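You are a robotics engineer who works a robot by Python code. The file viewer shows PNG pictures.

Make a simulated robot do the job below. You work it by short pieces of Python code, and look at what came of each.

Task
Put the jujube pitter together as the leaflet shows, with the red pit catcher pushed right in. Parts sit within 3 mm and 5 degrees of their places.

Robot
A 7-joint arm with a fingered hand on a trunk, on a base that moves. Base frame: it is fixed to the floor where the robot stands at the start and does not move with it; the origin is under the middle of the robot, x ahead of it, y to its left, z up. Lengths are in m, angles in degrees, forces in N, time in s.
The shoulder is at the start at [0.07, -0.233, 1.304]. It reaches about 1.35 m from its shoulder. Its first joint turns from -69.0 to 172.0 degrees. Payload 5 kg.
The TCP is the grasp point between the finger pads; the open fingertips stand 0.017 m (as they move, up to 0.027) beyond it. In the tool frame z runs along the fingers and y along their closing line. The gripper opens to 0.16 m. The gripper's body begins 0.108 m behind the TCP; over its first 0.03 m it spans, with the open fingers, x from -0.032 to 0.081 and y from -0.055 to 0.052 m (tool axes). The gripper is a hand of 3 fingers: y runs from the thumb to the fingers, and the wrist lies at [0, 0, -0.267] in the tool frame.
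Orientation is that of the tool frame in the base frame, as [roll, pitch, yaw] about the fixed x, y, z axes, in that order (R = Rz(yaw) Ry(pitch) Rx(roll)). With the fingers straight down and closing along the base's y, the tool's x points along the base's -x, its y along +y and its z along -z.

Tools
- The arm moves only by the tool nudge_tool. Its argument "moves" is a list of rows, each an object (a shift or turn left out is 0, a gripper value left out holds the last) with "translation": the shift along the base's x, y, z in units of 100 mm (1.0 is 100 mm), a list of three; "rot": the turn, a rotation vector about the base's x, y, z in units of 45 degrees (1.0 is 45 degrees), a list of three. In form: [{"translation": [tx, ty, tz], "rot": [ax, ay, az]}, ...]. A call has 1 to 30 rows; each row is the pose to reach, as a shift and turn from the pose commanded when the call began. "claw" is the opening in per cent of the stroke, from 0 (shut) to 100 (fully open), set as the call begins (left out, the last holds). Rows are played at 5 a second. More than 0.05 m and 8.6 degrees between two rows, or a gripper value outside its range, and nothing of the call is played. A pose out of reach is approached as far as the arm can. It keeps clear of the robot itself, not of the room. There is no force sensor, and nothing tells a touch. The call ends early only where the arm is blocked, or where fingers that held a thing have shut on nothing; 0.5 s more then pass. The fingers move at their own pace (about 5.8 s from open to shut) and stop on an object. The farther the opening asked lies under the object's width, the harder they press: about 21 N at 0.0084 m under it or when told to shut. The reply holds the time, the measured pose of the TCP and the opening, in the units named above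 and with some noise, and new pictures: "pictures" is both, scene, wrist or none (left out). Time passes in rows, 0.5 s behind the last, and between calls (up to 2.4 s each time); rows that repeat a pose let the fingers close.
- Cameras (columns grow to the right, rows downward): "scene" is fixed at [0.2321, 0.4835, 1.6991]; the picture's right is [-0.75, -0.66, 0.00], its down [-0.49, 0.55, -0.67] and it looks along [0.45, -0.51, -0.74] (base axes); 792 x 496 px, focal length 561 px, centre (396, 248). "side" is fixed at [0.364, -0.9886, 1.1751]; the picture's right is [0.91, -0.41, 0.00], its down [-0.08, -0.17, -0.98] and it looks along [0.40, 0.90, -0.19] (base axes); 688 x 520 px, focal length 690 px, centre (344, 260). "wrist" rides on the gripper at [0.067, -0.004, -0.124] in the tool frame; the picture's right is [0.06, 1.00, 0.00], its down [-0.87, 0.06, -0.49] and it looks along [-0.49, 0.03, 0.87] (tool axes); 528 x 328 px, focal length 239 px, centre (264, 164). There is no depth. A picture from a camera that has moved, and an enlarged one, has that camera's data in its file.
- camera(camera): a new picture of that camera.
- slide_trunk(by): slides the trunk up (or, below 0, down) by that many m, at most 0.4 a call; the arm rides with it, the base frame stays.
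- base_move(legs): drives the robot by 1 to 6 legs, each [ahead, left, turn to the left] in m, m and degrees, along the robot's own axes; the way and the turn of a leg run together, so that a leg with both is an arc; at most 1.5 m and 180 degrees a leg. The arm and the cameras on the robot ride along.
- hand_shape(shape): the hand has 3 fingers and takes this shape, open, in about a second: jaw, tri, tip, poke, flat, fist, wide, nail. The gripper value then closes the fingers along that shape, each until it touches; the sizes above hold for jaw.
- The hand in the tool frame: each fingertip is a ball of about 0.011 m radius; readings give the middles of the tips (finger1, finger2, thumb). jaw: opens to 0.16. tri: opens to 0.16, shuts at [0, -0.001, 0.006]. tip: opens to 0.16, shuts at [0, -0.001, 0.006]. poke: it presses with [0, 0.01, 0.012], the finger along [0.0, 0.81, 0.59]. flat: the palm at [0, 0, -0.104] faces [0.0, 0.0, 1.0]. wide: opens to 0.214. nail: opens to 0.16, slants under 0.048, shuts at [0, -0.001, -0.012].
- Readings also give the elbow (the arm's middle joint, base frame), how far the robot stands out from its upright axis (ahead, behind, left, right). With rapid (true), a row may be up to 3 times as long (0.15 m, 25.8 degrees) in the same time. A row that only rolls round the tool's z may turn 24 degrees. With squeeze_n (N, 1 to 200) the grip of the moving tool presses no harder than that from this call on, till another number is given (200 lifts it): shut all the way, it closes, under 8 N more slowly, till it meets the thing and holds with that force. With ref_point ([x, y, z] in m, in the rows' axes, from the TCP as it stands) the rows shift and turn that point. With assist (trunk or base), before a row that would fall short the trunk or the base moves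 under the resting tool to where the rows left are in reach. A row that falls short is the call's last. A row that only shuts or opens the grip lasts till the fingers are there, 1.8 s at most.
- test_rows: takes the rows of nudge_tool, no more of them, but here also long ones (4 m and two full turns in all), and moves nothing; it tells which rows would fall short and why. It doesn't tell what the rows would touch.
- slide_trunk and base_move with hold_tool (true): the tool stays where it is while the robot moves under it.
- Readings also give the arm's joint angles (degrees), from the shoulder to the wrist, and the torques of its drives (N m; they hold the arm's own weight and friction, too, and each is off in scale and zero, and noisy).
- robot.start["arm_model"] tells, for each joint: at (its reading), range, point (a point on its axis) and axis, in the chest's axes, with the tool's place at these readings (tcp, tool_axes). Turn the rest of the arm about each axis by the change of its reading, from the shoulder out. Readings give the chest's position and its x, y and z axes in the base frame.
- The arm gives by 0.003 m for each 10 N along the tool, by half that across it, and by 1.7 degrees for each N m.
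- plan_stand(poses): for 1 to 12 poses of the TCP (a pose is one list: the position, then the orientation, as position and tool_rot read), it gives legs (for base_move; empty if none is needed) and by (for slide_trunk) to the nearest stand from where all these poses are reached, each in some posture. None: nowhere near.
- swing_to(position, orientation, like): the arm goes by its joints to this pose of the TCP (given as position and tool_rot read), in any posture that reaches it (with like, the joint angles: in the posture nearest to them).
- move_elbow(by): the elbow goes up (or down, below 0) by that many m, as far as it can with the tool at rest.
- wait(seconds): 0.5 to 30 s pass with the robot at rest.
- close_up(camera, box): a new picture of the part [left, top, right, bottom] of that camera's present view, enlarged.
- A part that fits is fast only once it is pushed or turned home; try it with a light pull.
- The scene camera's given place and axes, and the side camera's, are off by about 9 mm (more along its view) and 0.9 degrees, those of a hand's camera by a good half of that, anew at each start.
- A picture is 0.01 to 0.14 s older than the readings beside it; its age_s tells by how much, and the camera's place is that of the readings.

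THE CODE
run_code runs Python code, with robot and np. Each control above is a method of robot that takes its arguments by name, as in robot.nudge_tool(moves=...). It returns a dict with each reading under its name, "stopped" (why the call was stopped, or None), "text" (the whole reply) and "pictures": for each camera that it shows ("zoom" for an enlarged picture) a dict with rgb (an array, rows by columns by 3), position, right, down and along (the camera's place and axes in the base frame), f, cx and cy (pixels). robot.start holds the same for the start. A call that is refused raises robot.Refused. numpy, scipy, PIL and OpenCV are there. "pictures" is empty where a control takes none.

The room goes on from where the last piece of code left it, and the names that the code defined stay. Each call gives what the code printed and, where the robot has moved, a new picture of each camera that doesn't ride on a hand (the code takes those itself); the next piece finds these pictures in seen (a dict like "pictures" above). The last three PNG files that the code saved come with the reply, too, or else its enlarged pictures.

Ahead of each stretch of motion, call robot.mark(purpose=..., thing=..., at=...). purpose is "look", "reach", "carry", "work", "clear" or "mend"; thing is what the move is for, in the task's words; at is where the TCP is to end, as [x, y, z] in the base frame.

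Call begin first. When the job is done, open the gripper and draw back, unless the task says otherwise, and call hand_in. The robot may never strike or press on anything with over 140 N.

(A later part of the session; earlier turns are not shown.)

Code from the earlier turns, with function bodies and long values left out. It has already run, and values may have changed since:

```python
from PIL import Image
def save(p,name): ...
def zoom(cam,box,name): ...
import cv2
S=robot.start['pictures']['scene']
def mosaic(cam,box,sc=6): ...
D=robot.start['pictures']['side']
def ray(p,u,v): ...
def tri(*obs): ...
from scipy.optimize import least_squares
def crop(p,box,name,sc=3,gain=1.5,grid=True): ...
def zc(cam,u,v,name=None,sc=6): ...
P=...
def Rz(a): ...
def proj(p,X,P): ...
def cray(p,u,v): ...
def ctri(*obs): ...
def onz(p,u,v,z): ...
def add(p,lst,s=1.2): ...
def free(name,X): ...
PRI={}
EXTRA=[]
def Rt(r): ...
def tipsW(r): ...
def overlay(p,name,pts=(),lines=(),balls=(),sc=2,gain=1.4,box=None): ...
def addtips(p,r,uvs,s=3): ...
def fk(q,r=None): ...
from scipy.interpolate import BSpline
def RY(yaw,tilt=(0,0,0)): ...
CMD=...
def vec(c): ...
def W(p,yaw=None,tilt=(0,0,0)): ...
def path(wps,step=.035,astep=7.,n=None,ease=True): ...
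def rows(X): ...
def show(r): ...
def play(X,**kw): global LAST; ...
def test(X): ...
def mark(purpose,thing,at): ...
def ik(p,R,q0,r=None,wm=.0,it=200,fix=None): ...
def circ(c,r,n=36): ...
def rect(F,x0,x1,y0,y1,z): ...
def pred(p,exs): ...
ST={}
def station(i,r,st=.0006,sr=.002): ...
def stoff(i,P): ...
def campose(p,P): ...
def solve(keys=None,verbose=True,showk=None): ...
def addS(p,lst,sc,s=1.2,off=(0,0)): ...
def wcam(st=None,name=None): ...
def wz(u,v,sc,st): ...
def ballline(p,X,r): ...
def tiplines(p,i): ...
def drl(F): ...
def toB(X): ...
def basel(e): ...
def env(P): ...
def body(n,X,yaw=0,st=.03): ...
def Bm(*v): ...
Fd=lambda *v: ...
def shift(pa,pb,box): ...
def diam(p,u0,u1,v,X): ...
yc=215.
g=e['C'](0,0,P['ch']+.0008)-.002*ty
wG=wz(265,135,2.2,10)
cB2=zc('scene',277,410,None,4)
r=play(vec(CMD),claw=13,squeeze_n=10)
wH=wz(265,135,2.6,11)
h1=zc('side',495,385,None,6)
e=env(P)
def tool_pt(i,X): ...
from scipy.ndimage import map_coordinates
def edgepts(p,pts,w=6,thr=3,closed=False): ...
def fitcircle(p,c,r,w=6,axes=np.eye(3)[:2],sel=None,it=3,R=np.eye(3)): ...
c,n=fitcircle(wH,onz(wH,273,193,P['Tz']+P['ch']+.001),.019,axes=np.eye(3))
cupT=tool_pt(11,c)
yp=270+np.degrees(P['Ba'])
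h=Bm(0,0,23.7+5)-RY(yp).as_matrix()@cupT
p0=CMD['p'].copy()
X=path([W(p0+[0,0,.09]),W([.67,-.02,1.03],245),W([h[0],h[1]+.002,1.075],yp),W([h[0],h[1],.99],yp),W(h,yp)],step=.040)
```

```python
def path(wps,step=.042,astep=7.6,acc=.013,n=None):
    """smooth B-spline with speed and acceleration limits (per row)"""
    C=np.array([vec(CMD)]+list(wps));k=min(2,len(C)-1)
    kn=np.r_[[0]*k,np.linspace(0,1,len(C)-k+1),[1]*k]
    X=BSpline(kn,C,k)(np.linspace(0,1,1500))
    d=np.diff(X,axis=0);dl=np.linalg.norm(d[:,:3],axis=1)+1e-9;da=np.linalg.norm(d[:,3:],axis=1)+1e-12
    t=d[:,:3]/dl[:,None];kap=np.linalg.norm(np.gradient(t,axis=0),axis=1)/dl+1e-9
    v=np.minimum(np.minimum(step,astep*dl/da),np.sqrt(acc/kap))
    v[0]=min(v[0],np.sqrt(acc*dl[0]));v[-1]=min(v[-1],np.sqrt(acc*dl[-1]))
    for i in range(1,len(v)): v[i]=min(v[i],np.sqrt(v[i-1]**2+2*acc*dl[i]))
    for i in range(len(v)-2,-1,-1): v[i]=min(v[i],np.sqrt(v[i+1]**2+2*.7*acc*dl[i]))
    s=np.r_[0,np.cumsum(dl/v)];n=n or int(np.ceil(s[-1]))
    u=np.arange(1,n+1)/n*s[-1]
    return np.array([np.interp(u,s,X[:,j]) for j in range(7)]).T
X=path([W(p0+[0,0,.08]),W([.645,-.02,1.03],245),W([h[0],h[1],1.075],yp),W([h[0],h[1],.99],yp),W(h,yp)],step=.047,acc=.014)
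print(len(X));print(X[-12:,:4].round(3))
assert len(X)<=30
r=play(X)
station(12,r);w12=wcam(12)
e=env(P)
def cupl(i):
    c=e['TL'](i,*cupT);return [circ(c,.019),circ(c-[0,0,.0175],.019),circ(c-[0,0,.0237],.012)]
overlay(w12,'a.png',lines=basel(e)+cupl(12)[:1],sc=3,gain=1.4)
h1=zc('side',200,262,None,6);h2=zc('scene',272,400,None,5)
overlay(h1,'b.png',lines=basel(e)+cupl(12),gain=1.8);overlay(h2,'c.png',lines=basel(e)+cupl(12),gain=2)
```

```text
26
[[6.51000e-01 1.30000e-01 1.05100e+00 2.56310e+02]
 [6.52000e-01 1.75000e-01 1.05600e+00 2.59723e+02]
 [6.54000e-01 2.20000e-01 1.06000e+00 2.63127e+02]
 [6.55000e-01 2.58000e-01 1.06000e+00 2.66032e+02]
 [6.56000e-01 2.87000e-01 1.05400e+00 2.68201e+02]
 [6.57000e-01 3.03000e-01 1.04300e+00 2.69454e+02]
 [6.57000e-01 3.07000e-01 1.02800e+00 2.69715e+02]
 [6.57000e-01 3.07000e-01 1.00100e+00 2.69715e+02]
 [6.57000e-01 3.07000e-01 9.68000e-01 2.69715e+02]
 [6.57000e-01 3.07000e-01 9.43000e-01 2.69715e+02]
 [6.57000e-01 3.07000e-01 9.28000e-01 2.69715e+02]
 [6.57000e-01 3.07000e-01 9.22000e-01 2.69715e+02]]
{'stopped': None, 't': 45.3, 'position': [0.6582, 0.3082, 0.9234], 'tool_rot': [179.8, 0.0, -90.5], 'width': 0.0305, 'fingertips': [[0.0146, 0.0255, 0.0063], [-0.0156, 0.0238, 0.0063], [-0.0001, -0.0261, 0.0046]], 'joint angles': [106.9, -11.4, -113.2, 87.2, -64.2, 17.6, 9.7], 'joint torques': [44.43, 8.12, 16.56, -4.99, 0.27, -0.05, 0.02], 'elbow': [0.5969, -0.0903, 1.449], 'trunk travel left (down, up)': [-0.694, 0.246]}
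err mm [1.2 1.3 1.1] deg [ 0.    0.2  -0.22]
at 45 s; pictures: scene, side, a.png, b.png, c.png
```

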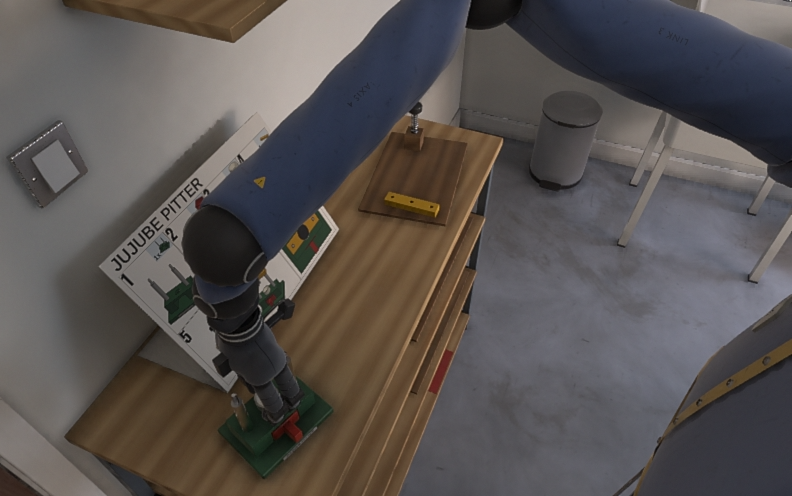

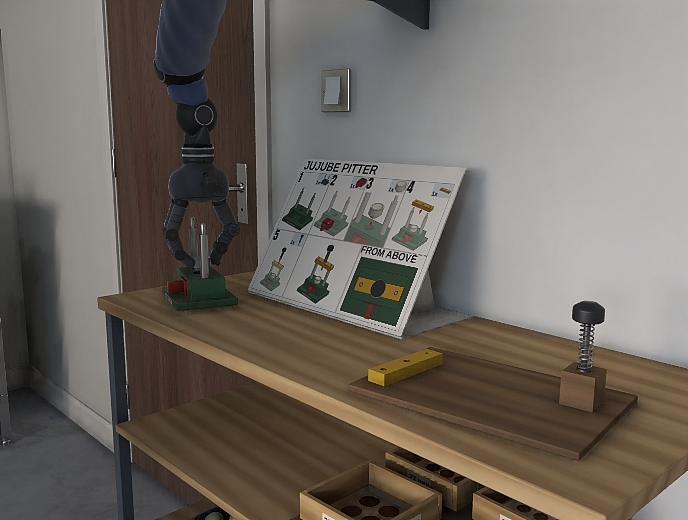

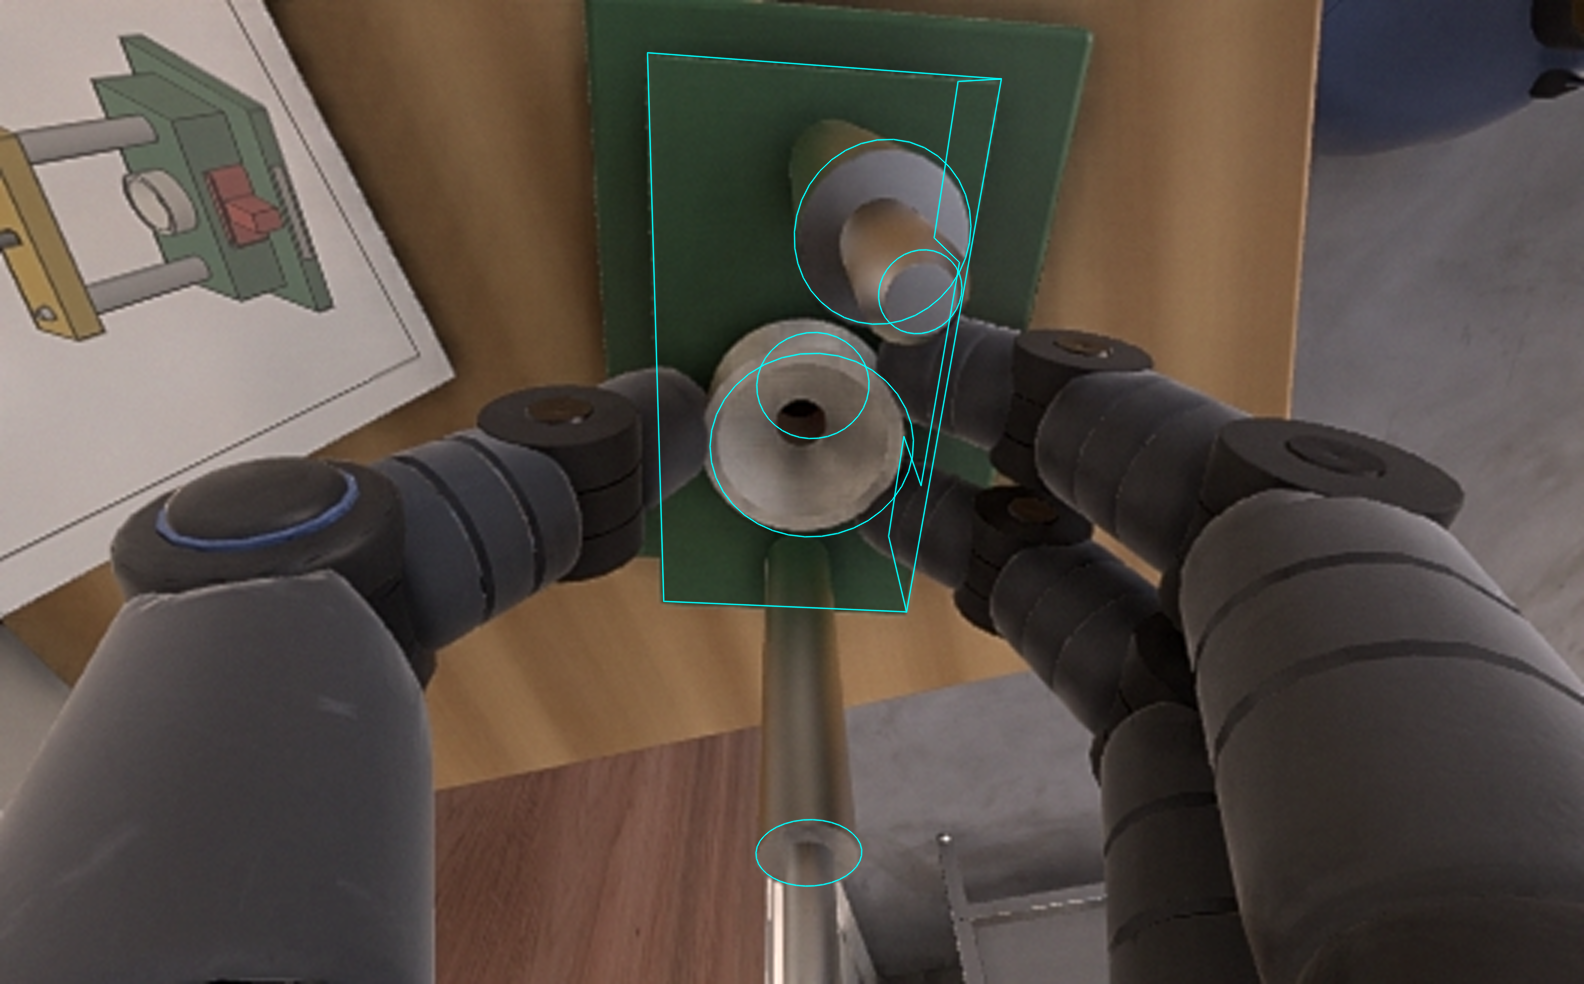

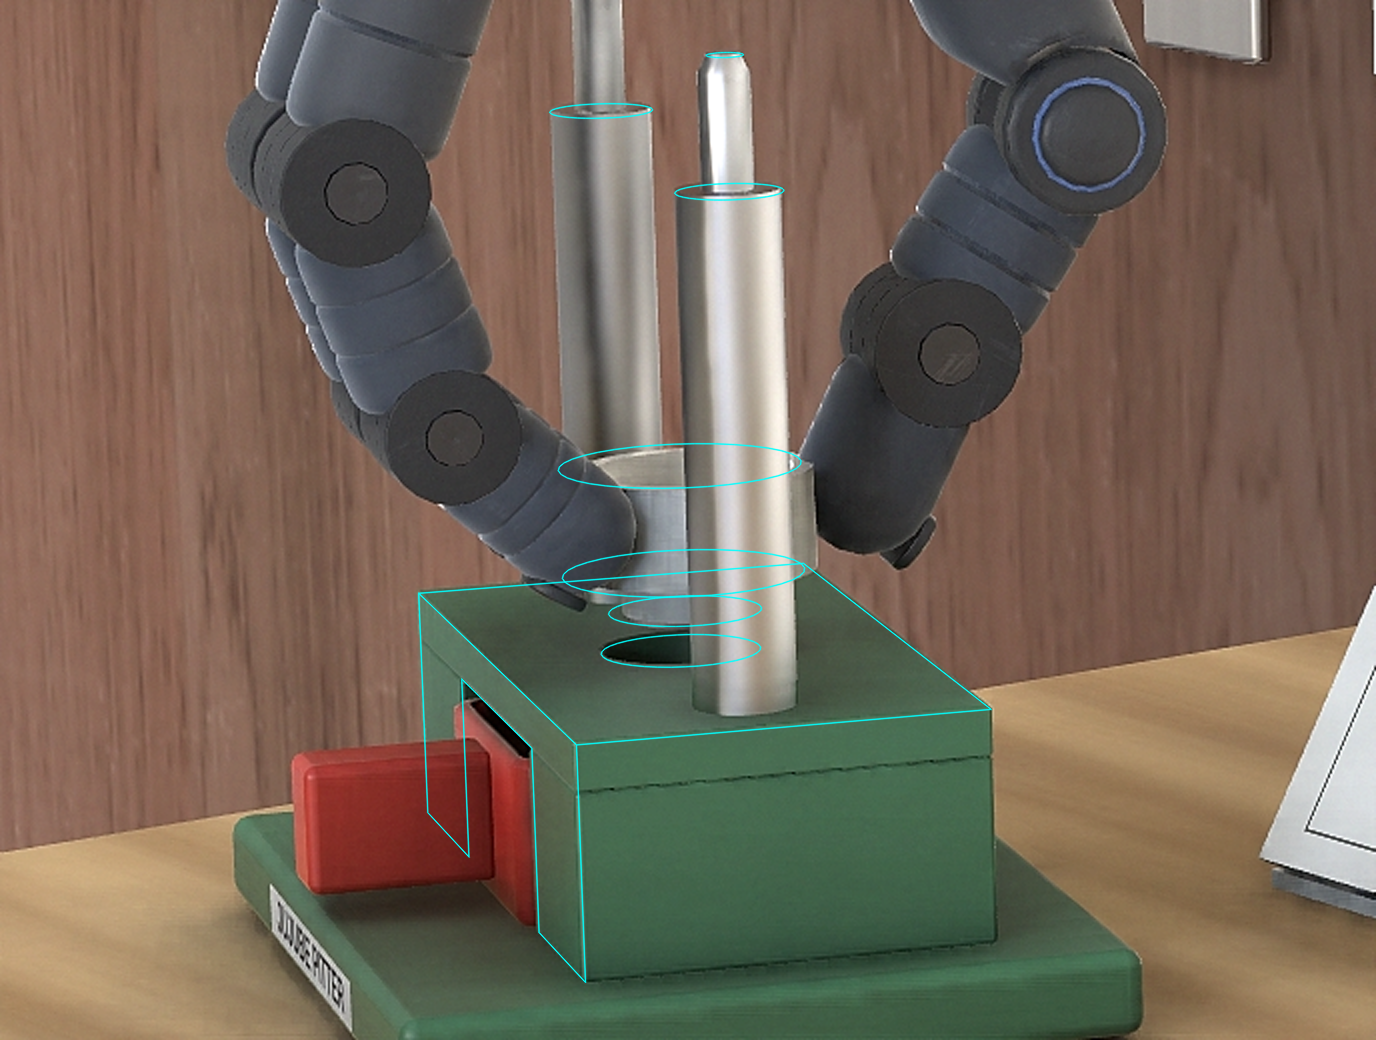

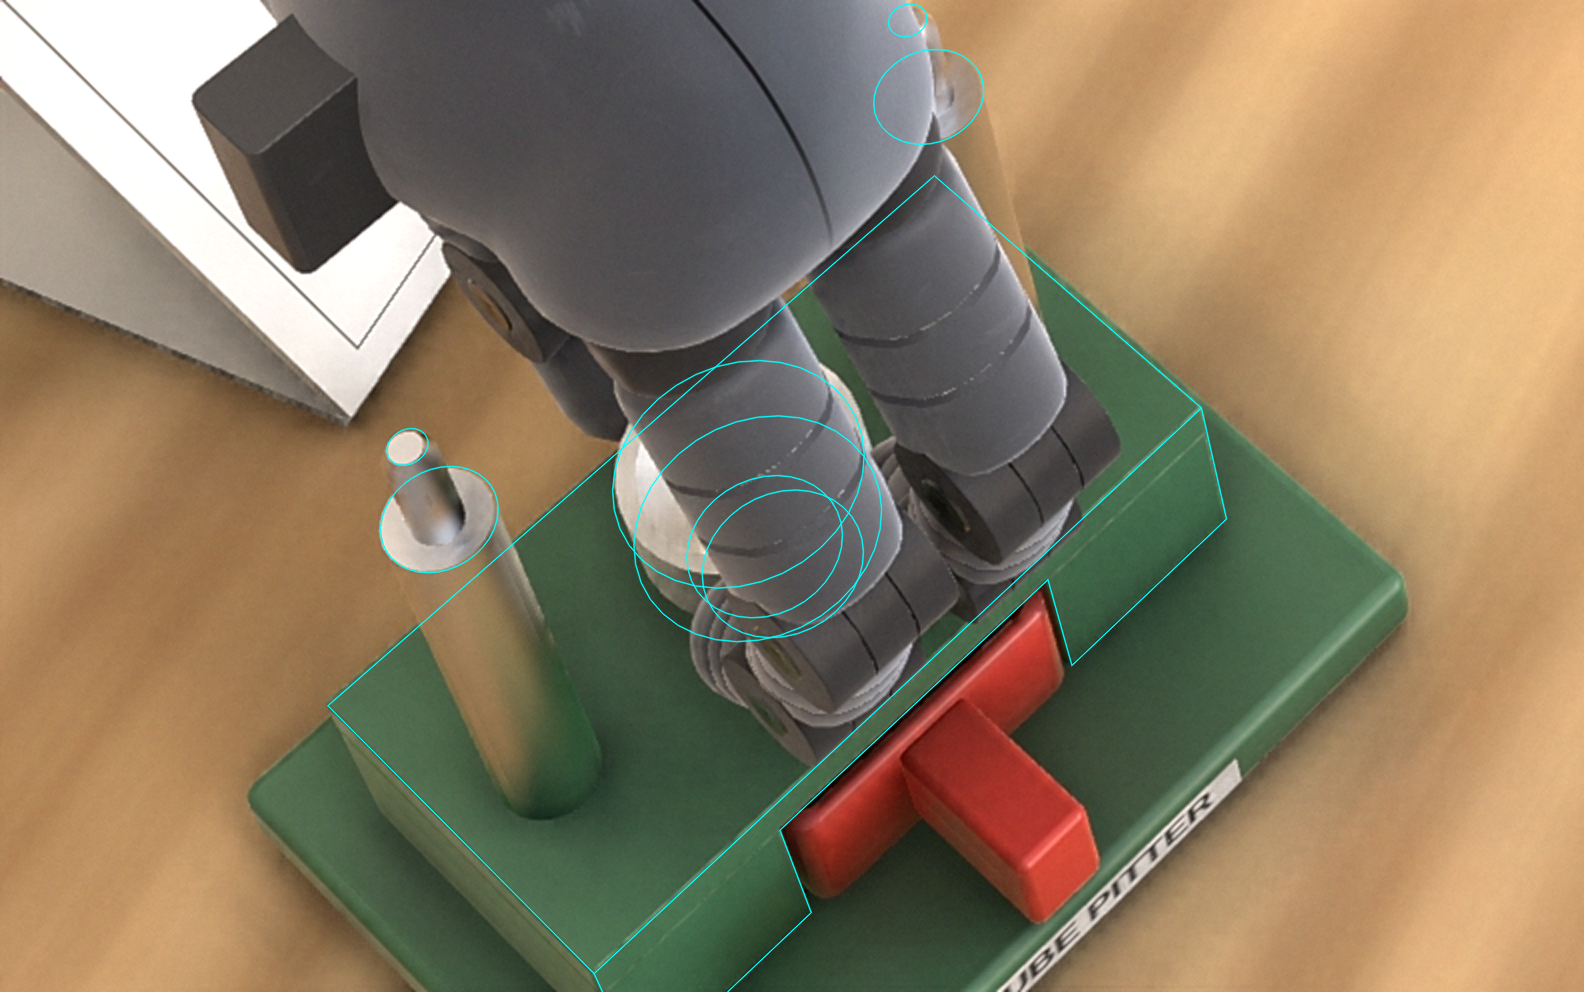

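```python
EDG=[]
_env3=env
ANG=np.linspace(0,2*np.pi,72,endpoint=False)
def env(P):
    e=_env3(P)
    def FR(n):
        if n=='B': return np.array([P['Bx'],P['By'],P['Bz']]),Rz(P['Ba'])
        return np.array([P[n+k] for k in 'xyz']),cv2.Rodrigues(np.array([P[n+'a'],P[n+'b'],0.]))[0]@Rz(P[n+'c'])
    def CI(n,c,r,a0=0,a1=355,m=72):
        o,R=FR(n);a=np.radians(np.linspace(a0,a1,m));return o+(np.array(c)+r*np.c_[np.cos(a),np.sin(a),0*a])@R.T
    def LI(n,a,b,m=25):
        o,R=FR(n);return o+np.linspace(a,b,m)@R.T
    def SI(n,a,b,r,cam,m=12):
        L=LI(n,a,b,m);d=L[-1]-L[0];s=np.cross(L[0]-cam,d);return L+r*s/np.linalg.norm(s)
    e.update(FR=FR,CI=CI,LI=LI,SI=SI,SIDE=np.array(D['position']),SCENE=np.array(S['position']))
    return e
def edge_res(Q,e):
    return np.concatenate([[0.]]+[((proj(E['p'],eval(E['c'],e)[E['I']],Q)-E['U'])*E['N']).sum(1)/E['s'] for E in EDG if len(E['I'])])
EXTRA.append(edge_res)
def find(E,w):
    pts=eval(E['c'],env(P));F_=edgepts(E['p'],pts,w,E['thr'])
    E['I']=np.array([x[0] for x in F_],int);E['U']=np.array([x[1] for x in F_]).reshape(-1,2);E['N']=np.array([x[2] for x in F_]).reshape(-1,2)
def addE(p,exs,w=5,s=2.,thr=3):
    out=[]
    for ex in exs:
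        E=dict(p=p,ex=ex,c=compile(ex,'x','eval'),s=s,thr=thr);find(E,w);EDG.append(E);out.append(E)
    return out
def showE(p,name,sc=3,gain=1.5,box=None,extra=()):
    e=env(P);Es=[E for E in EDG if E['p'] is p]
    im=overlay(p,None,lines=[list(eval(E['c'],e)) for E in Es]+list(extra),sc=sc,gain=gain)
    for E in Es:
        for u in E['U']: cv2.circle(im,tuple(int(v) for v in np.round((u+.5)*sc-.5)),2,(255,0,255),-1)
    if box: im=im[box[1]*sc:box[3]*sc,box[0]*sc:box[2]*sc]
    if name: Image.fromarray(im).save(name)
    return im
addS(w12,[('B(0,-ps,hp)',922,303),('B(0,-ps,hs)',882,238),('B(0,ps,hs)',807,856),('B(bb,-bw,0)',648,57),('B(-bf,-bw,0)',999,82),('B(-bf,bw,0)',906,612),('B(bb,bw,0)',664,602)],3,.6)
solve(keys=[f's12{k}' for k in 'xyzabc'],showk=('s12',))
wI=wz(280,115,2.3,12)
c,n=fitcircle(wI,onz(w12,267,145.5,.9225),.019,axes=np.eye(3));print(toB(c),n)
body('U',c,0,.03);PRI['Uc']=(0,.001)
addE(wI,['CI("U",(0,0,0),.019)','CI("U",(0,0,0),.0158)','CI("B",(0,-ps,hs),.008,170,370,40)','CI("B",(0,-ps,hp),.0025,0,350,36)'],w=5)
showE(wI,'a.png')
crop(h1,[240,190,440,360],'b.png',7,1.8)
```

```text
s12x=0.1±0.1, s12y=-0.5±0.1, s12z=0.0±0.3, s12a=0.2±1.4, s12b=0.8±1.5, s12c=0.4±1.5
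scene None B(-bf,-bw,-bh) [ 2.8 -1. ]
scene None Dr(dl+hl,hw,ht) [-0.2 -3.9]
side None Dr(dl+hl,hw,ht) [-3.3  0.2]
side None tip(8,1) [3.7 0.4]
wrist 12 B(0,-ps,hs) [0.2 1.7]
cost 83.49928083882793 187
[ 3.   0.2 28.7] 101
at 45 s; pictures: a.png, b.png
```

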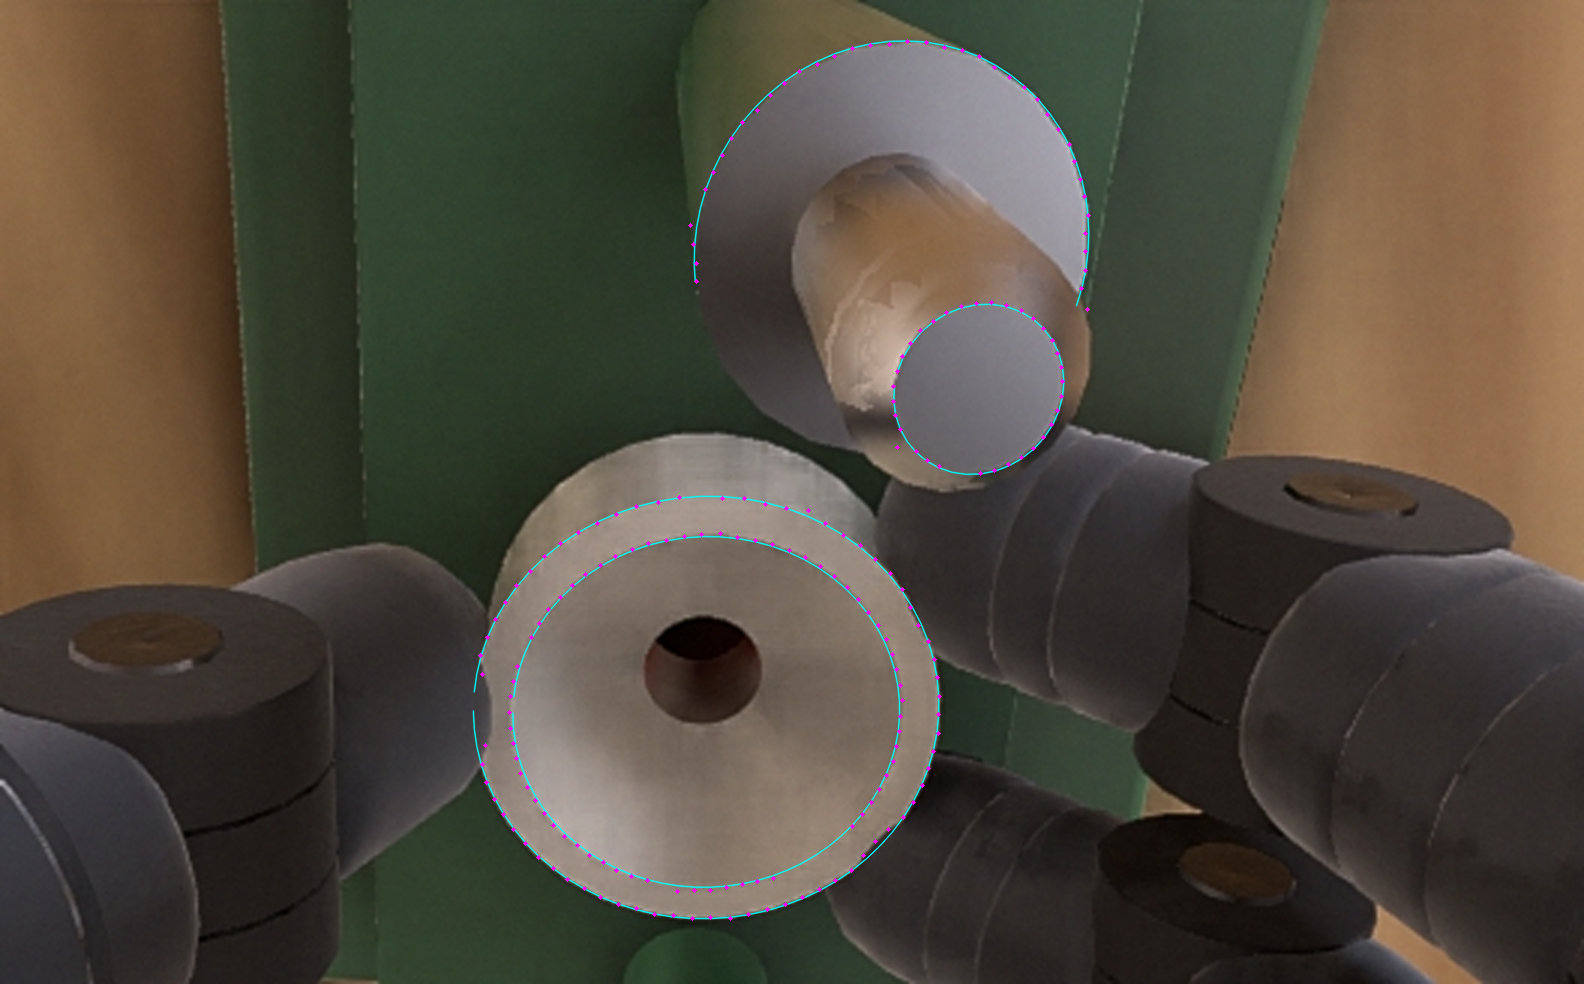

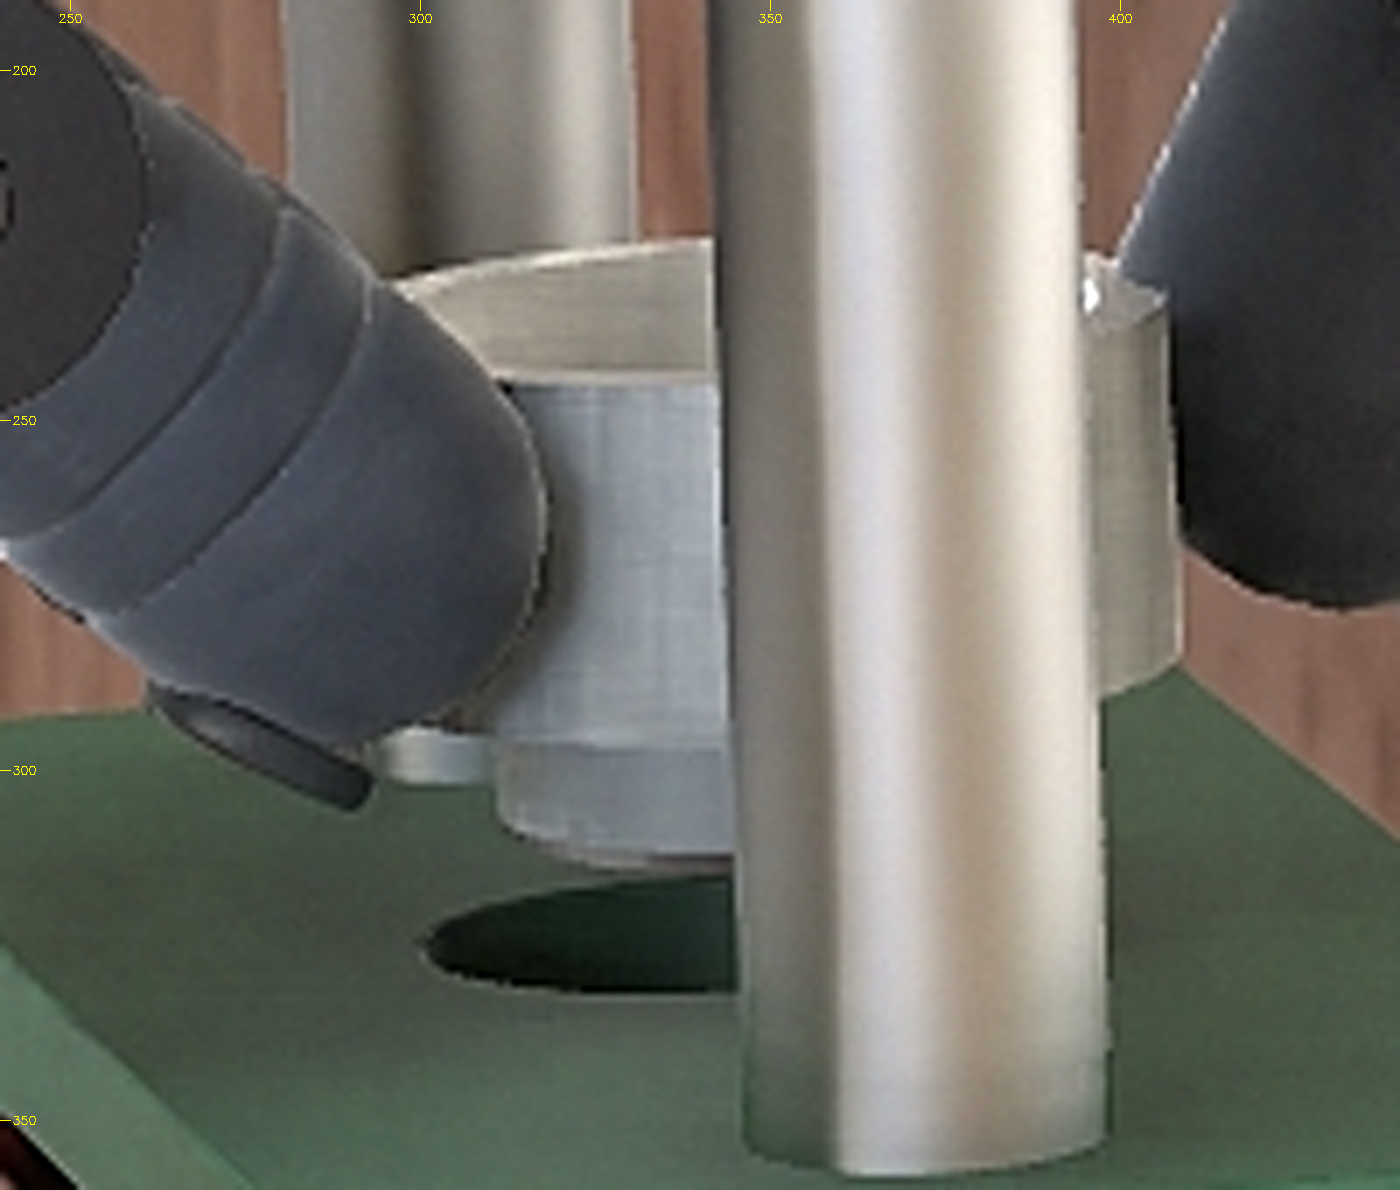

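```python
P['cr2']=.0158;P['cbh']=.0175;P['csr']=.0119
PRI['cbh']=(.0175,.0005);PRI['csr']=(.0119,.0002);PRI['cr']=(.019,.0002)
del EDG[-4:-2]
addE(wI,['CI("U",(0,0,0),cr,15,345,50)','CI("U",(0,0,0),cr2,0,350,40)','CI("U",(0,0,-cbh),cr,225,330,20)','LI("B",(bb,-.05,0),(bb,-.015,0),10)','LI("B",(-bf,-.052,0),(-bf,-.038,0),10)'],w=4)
addE(h1,['CI("U",(0,0,0),cr,80,130,10)','CI("U",(0,0,0),cr,228,252,8)','SI("U",(0,0,-.012),(0,0,-.017),-cr,SIDE,6)','SI("U",(0,0,-.021),(0,0,-.0225),csr,SIDE,3)'],w=4)
addE(h2,['CI("U",(0,0,0),cr,70,150,20)','CI("U",(0,0,0),cr,265,295,8)'],w=5)
K=[k for k in P if k.startswith(('U','s12','cr','cbh','csr'))]
solve(K,showk=('zz',))
for E in EDG: find(E,3)
solve(K)
e=env(P);print('top',toB(e['F']('U',0,0,0)),'bottom',toB(e['F']('U',0,0,-.0237)),'tcp',toB(e['TL'](12,0,0,0)),'cmd',toB(CMD['p']))
showE(h1,'a.png',6,1.8,[240,190,440,360]);showE(h2,'b.png',5,1.8,[280,150,480,330]);showE(wI,'c.png',2)
```

```text
scene None B(-bf,-bw,-bh) [ 2.8 -1. ]
scene None Dr(dl+hl,hw,ht) [-0.2 -3.9]
side None Dr(dl+hl,hw,ht) [-3.3  0.2]
side None tip(8,1) [3.7 0.4]
wrist 12 B(0,-ps,hs) [0.1 1.7]
cost 108.49386125566662 187
cr=18.9±0.1, s12x=0.0±0.1, s12y=-0.6±0.1, s12z=0.0±0.2, s12a=-0.6±1.0, s12b=1.5±1.0, s12c=0.6±1.5, Ux=657.0±0.1, Uy=306.7±0.1, Uz=922.8±0.2, Ua=-6.5±7.8, Ub=-4.8±9.6, Uc=0.0±1.0, cr2=15.9±0.1, cbh=17.1±0.4, csr=11.9±0.2
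scene None B(-bf,-bw,-bh) [ 2.8 -1. ]
scene None Dr(dl+hl,hw,ht) [-0.2 -3.9]
side None Dr(dl+hl,hw,ht) [-3.3  0.2]
side None tip(8,1) [3.7 0.4]
wrist 12 B(0,-ps,hs) [0.1 1.7]
cost 95.4163408551236 187
top [ 3.  -0.3 29.5] bottom [ 3.1 -0.4  5.8] tcp [ 4.2  0.6 30.1] cmd [ 3.  -0.1 28.9]
at 45 s; pictures: a.png, b.png, c.png
```

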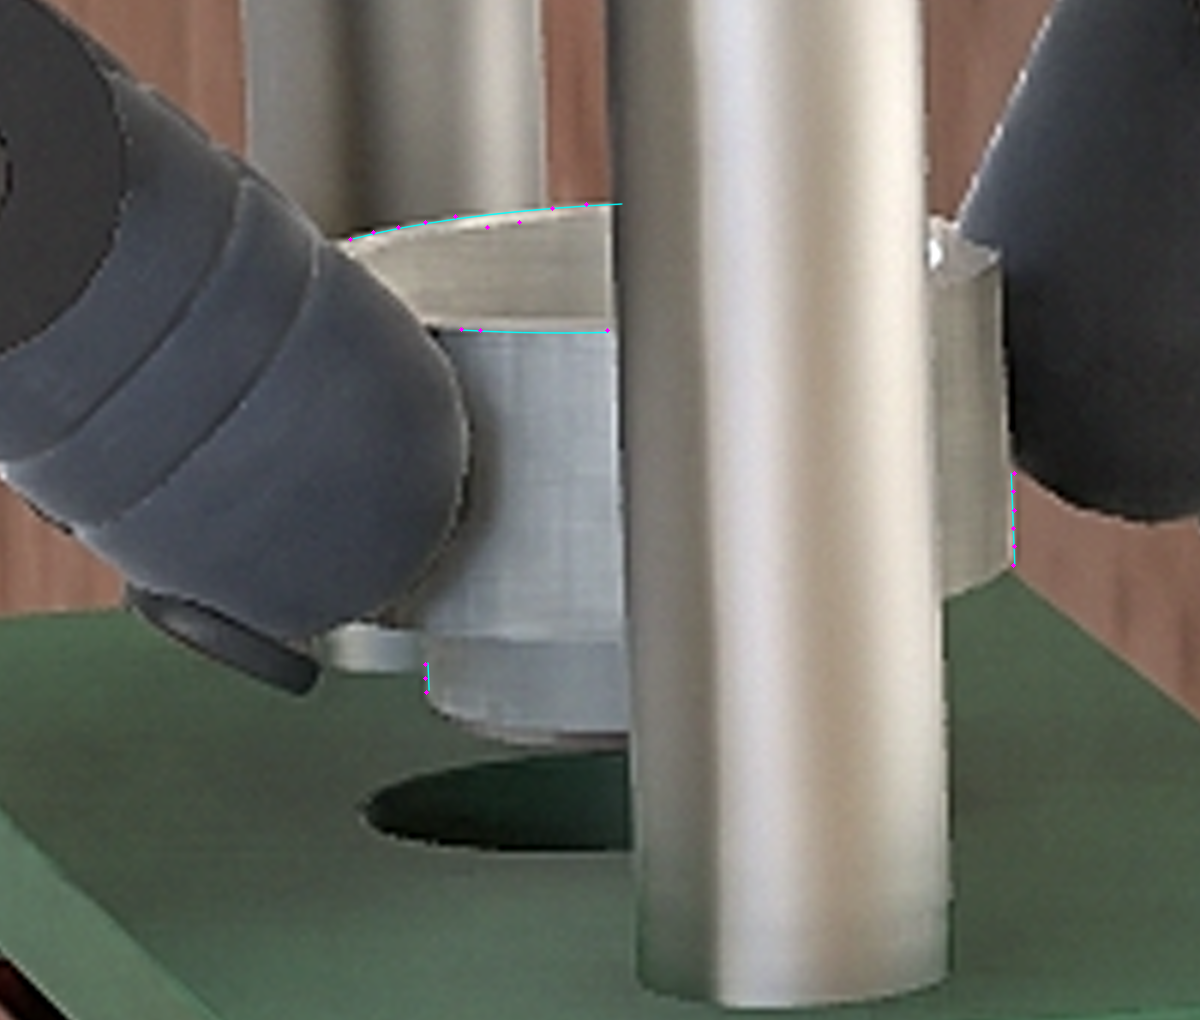

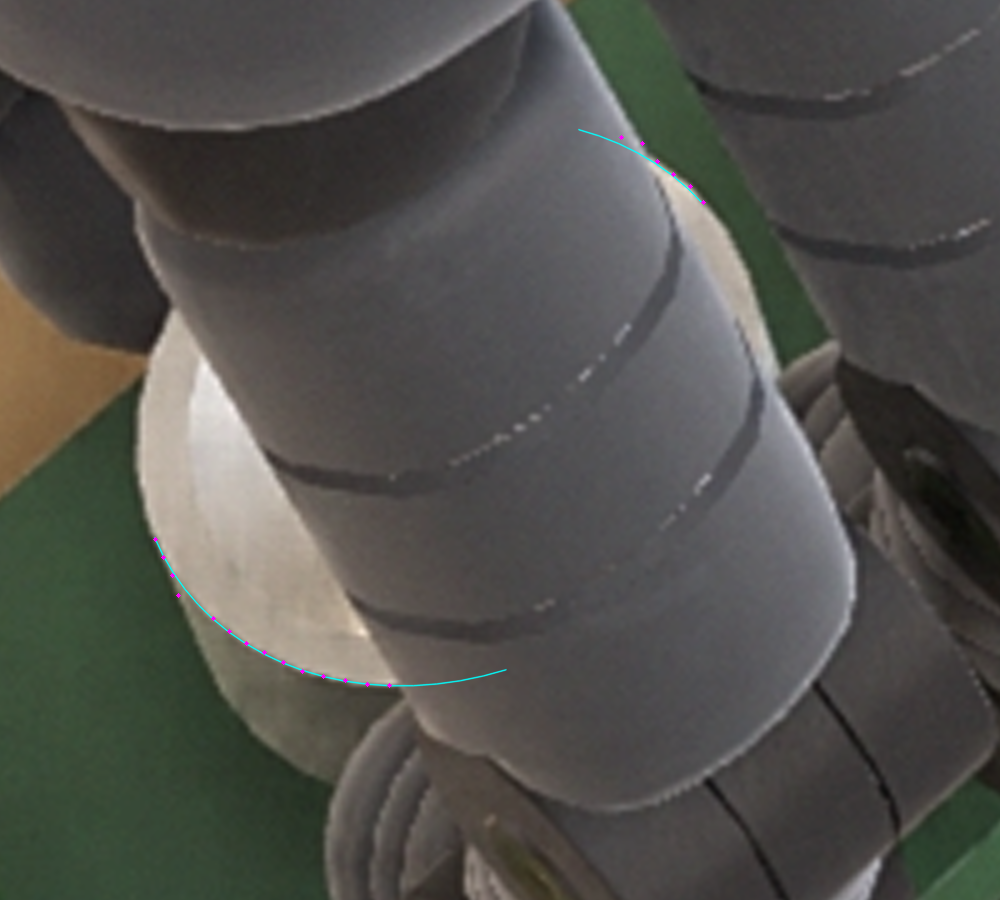

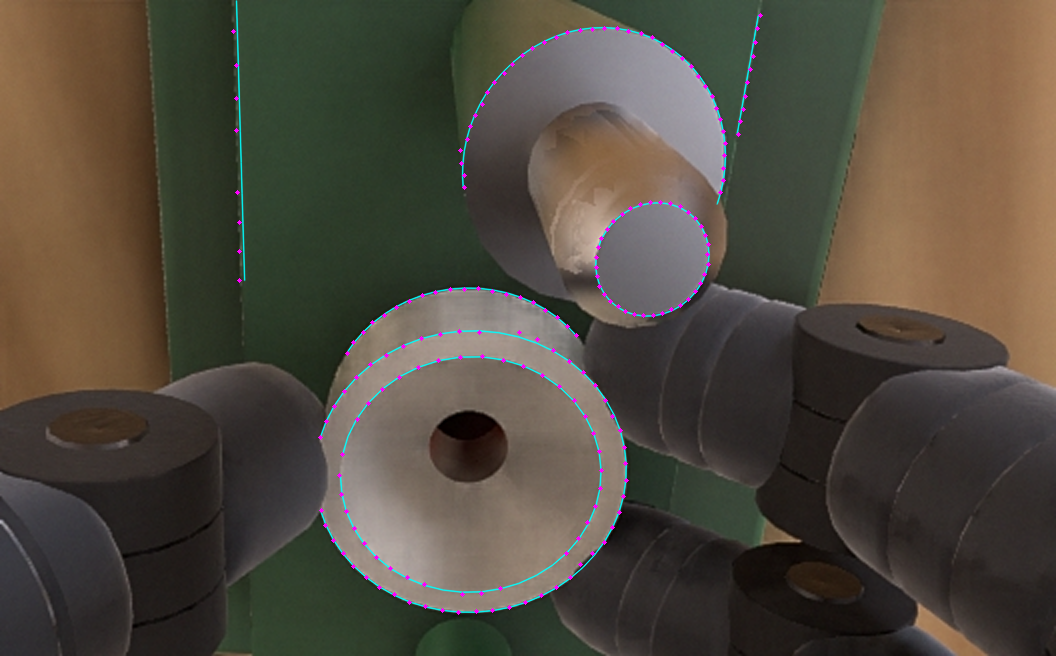

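```python
def track(specs,keys,ws=(12,8,5,3,3)):
    """ICP on model edges only; returns the edge sets"""
    Es=[dict(p=p,ex=ex,c=compile(ex,'x','eval'),s=1.5,thr=3) for p,exs in specs for ex in exs]
    x00=np.array([P[k] for k in keys])
    for w in ws:
        for E in Es: find(E,w)
        def res(x):
            Q=dict(P);Q.update(zip(keys,x));e=env(Q)
            r=[((proj(E['p'],eval(E['c'],e)[E['I']],Q)-E['U'])*E['N']).sum(1)/E['s'] for E in Es if len(E['I'])]
            r.append([(Q[k]-PRI[k][0])/PRI[k][1] for k in keys if k in PRI]);r.append((x-x00)/.1)
            return np.concatenate(r)
        o=least_squares(res,[P[k] for k in keys],loss='cauchy' if w<6 else 'soft_l1',f_scale=1,x_scale=.001)
        P.update(zip(keys,map(float,o.x)))
    print('inliers',int((np.abs(o.fun)<.7).sum()),'of',len(o.fun))
    return Es
def showT(Es,p,name,sc=3,gain=1.5,box=None,extra=()):
    global EDG
    old=EDG[:];EDG[:]=Es
    try: return showE(p,name,sc,gain,box,extra)
    finally: EDG[:]=old
def sk(i): return [f's{i}{k}' for k in 'xyzabc']
def moveB(d): return CMD['p']+Rz(P['Ba'])@(np.array(d)*1e-3)
def copybody(new,old,d=(0,0,0)):
    for k in 'xyzabc':
        P[new+k]=P[old+k]
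        if old+k in PRI: PRI[new+k]=PRI[old+k]
    for k,v in zip('xyz',d): P[new+k]+=float(v)
def cupmeas(i,n):
    wI=wz(280,115,2.0,i);h1=zc('side',200,262,None,6);h2=zc('scene',272,400,None,5)
    E1=track([(wI,['CI("B",(0,-ps,hs),.008,170,370,40)','CI("B",(0,-ps,hp),.0025,0,350,36)','LI("B",(bb,-.05,0),(bb,-.015,0),10)','LI("B",(-bf,-.052,0),(-bf,-.038,0),10)'])],sk(i),(16,10,5,3))
    E2=track([(wI,[f'CI("{n}",(0,0,0),cr,15,345,50)',f'CI("{n}",(0,0,0),cr2,0,350,40)',f'CI("{n}",(0,0,-cbh),cr,225,330,20)']),
      (h1,[f'CI("{n}",(0,0,0),cr,80,130,10)',f'CI("{n}",(0,0,0),cr,228,252,8)',f'SI("{n}",(0,0,-.021),(0,0,-.0225),csr,SIDE,3)']),
      (h2,[f'CI("{n}",(0,0,0),cr,45,125,20)'])],[n+k for k in 'xyzab'],(6,5,3,3))
    e=env(P);print('top',toB(e['F'](n,0,0,0)),'bottom',toB(e['F'](n,0,0,-.0237)),'tcp',toB(e['TL'](i,0,0,0)),'cmd',toB(CMD['p']))
    showT(E1+E2,wI,'a.png',2);showT(E2,h1,'b.png',5,1.8,[220,190,480,370])
mark('carry','white cup',moveB([-3,.4,-11]))
r=play([W(moveB([-2,.3,-1.8])),W(moveB([-2.9,.4,-4]))])
station(13,r);copybody('V','U',(-.0029,.0004,-.004));cupmeas(13,'V')
```

```text
{'stopped': None, 't': 46.0, 'position': [0.6545, 0.3073, 0.9193], 'tool_rot': [179.7, 0.0, -90.5], 'width': 0.0305, 'fingertips': [[0.0146, 0.0255, 0.0063], [-0.0156, 0.0238, 0.0063], [-0.0001, -0.0261, 0.0046]], 'joint angles': [106.6, -11.4, -113.2, 87.6, -64.1, 17.2, 10.0], 'joint torques': [44.97, 7.62, 16.42, -5.12, 0.26, -0.02, 0.13], 'elbow': [0.594, -0.0879, 1.4458], 'trunk travel left (down, up)': [-0.694, 0.246]}
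err mm [0.4 0.  1. ] deg [ 0.    0.3  -0.22]
inliers 92 of 106
inliers 124 of 143
top [-0.2 -1.  25.7] bottom [-0.5 -1.5  2. ] tcp [ 1.9 -0.8 26.1] cmd [ 0.1  0.3 24.9]
at 46 s; pictures: scene, side, a.png, b.png
```

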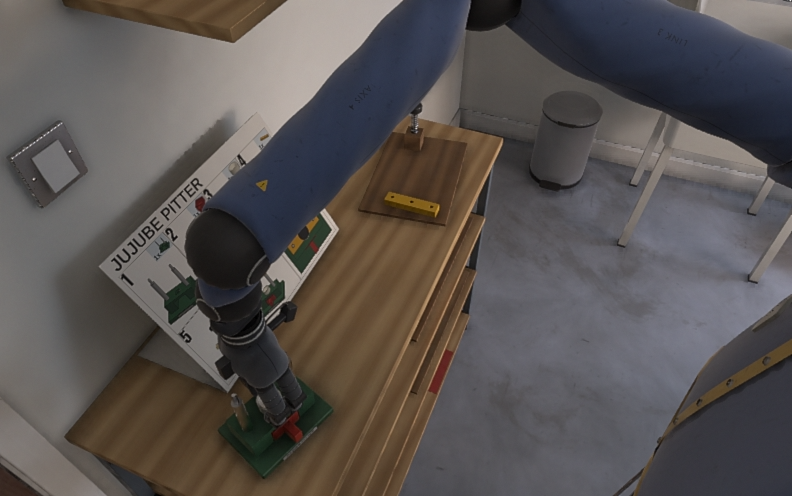

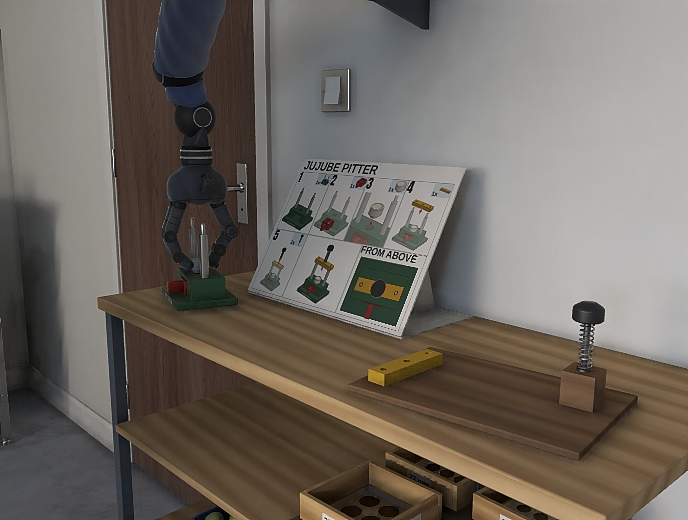

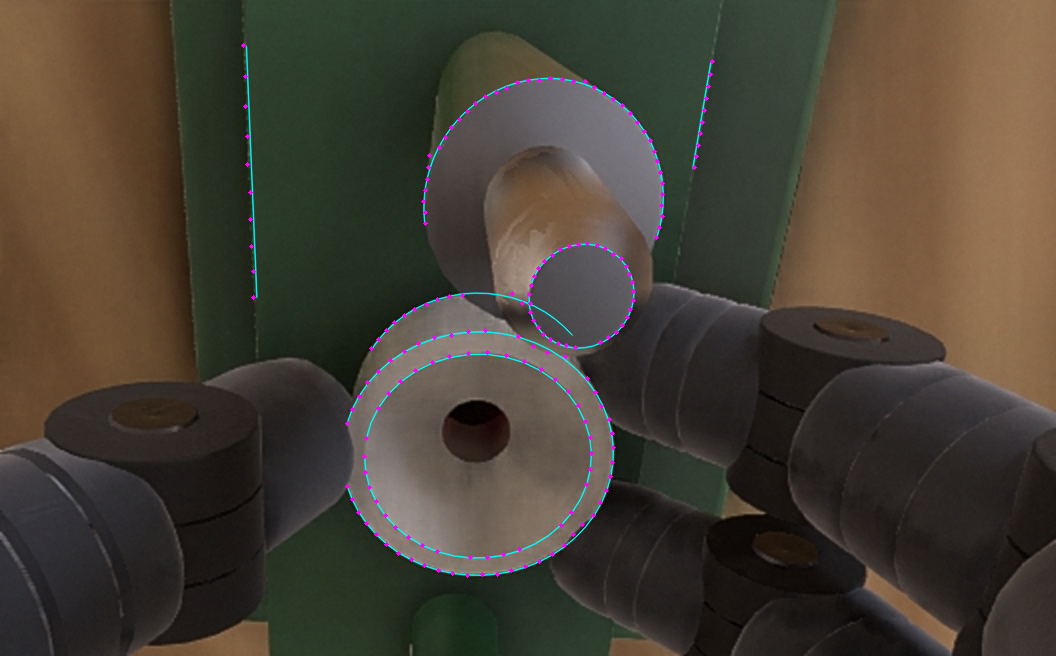

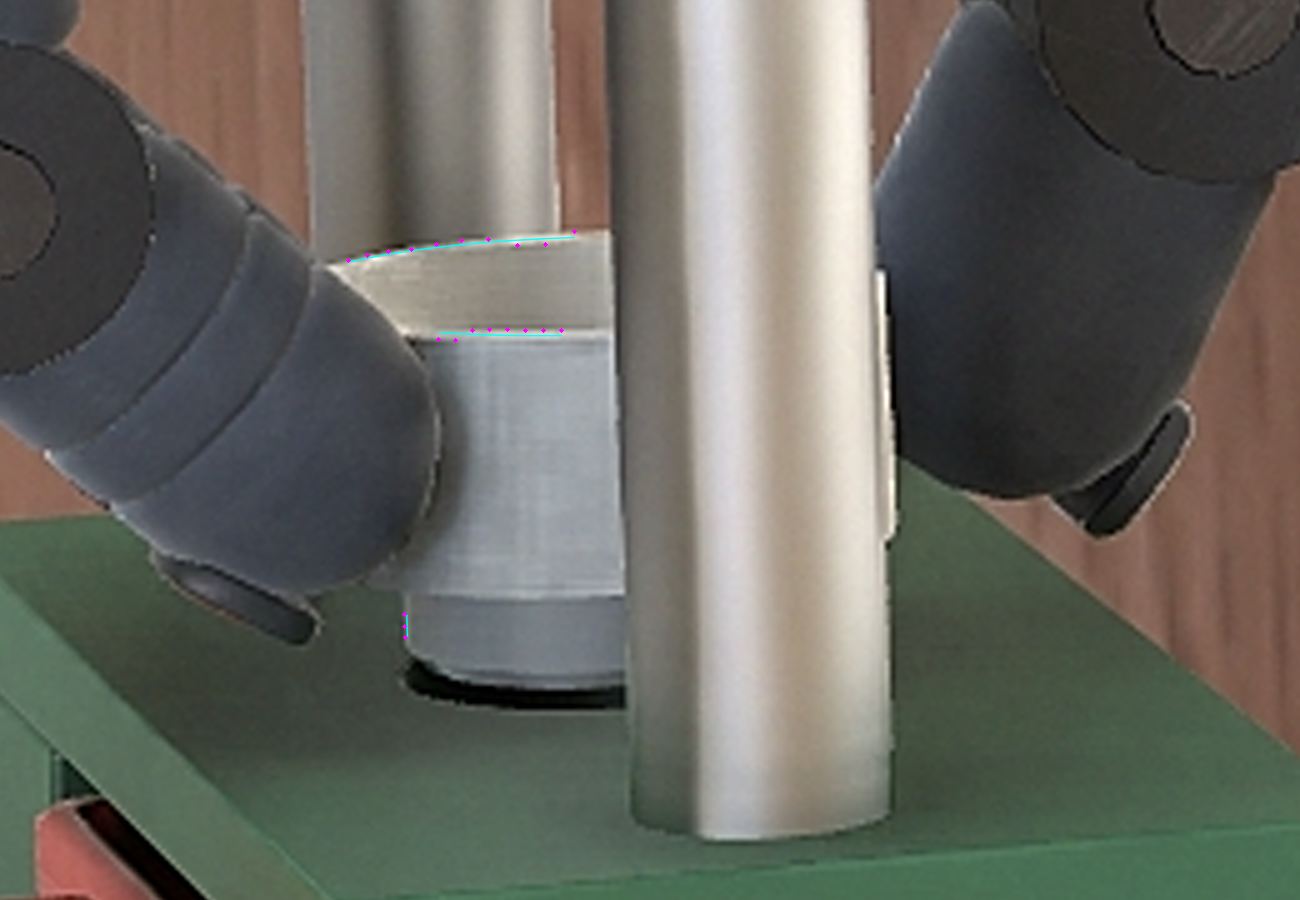

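```python
r=play([W(moveB([.3,1.1,-1])),W(moveB([.3,1.1,-3])),W(moveB([.3,1.1,-5.2])),W(moveB([.3,1.1,-7]))])
station(14,r);copybody('V2','V',(.0003,.001,-.007));cupmeas(14,'V2')
```

```text
{'stopped': None, 't': 47.1, 'position': [0.6545, 0.3074, 0.913], 'tool_rot': [179.8, 0.1, -90.5], 'width': 0.0305, 'fingertips': [[0.0146, 0.0255, 0.0063], [-0.0156, 0.0238, 0.0063], [-0.0001, -0.0261, 0.0046]], 'joint angles': [106.1, -11.5, -113.5, 87.3, -63.9, 16.7, 10.0], 'joint torques': [42.27, 6.95, 16.35, -3.71, 0.45, 0.23, -0.05], 'elbow': [0.5976, -0.0856, 1.44], 'trunk travel left (down, up)': [-0.694, 0.246]}
err mm [ 0.1 -1.   1.7] deg [ 0.1   0.2  -0.21]
inliers 43 of 57
inliers 93 of 133
top [-0.  -0.4 18.5] bottom [-0.8 -0.9 -5.2] tcp [ 1.3 -0.  16.9] cmd [ 0.4  1.4 17.9]
at 47 s; pictures: scene, side, a.png, b.png
```

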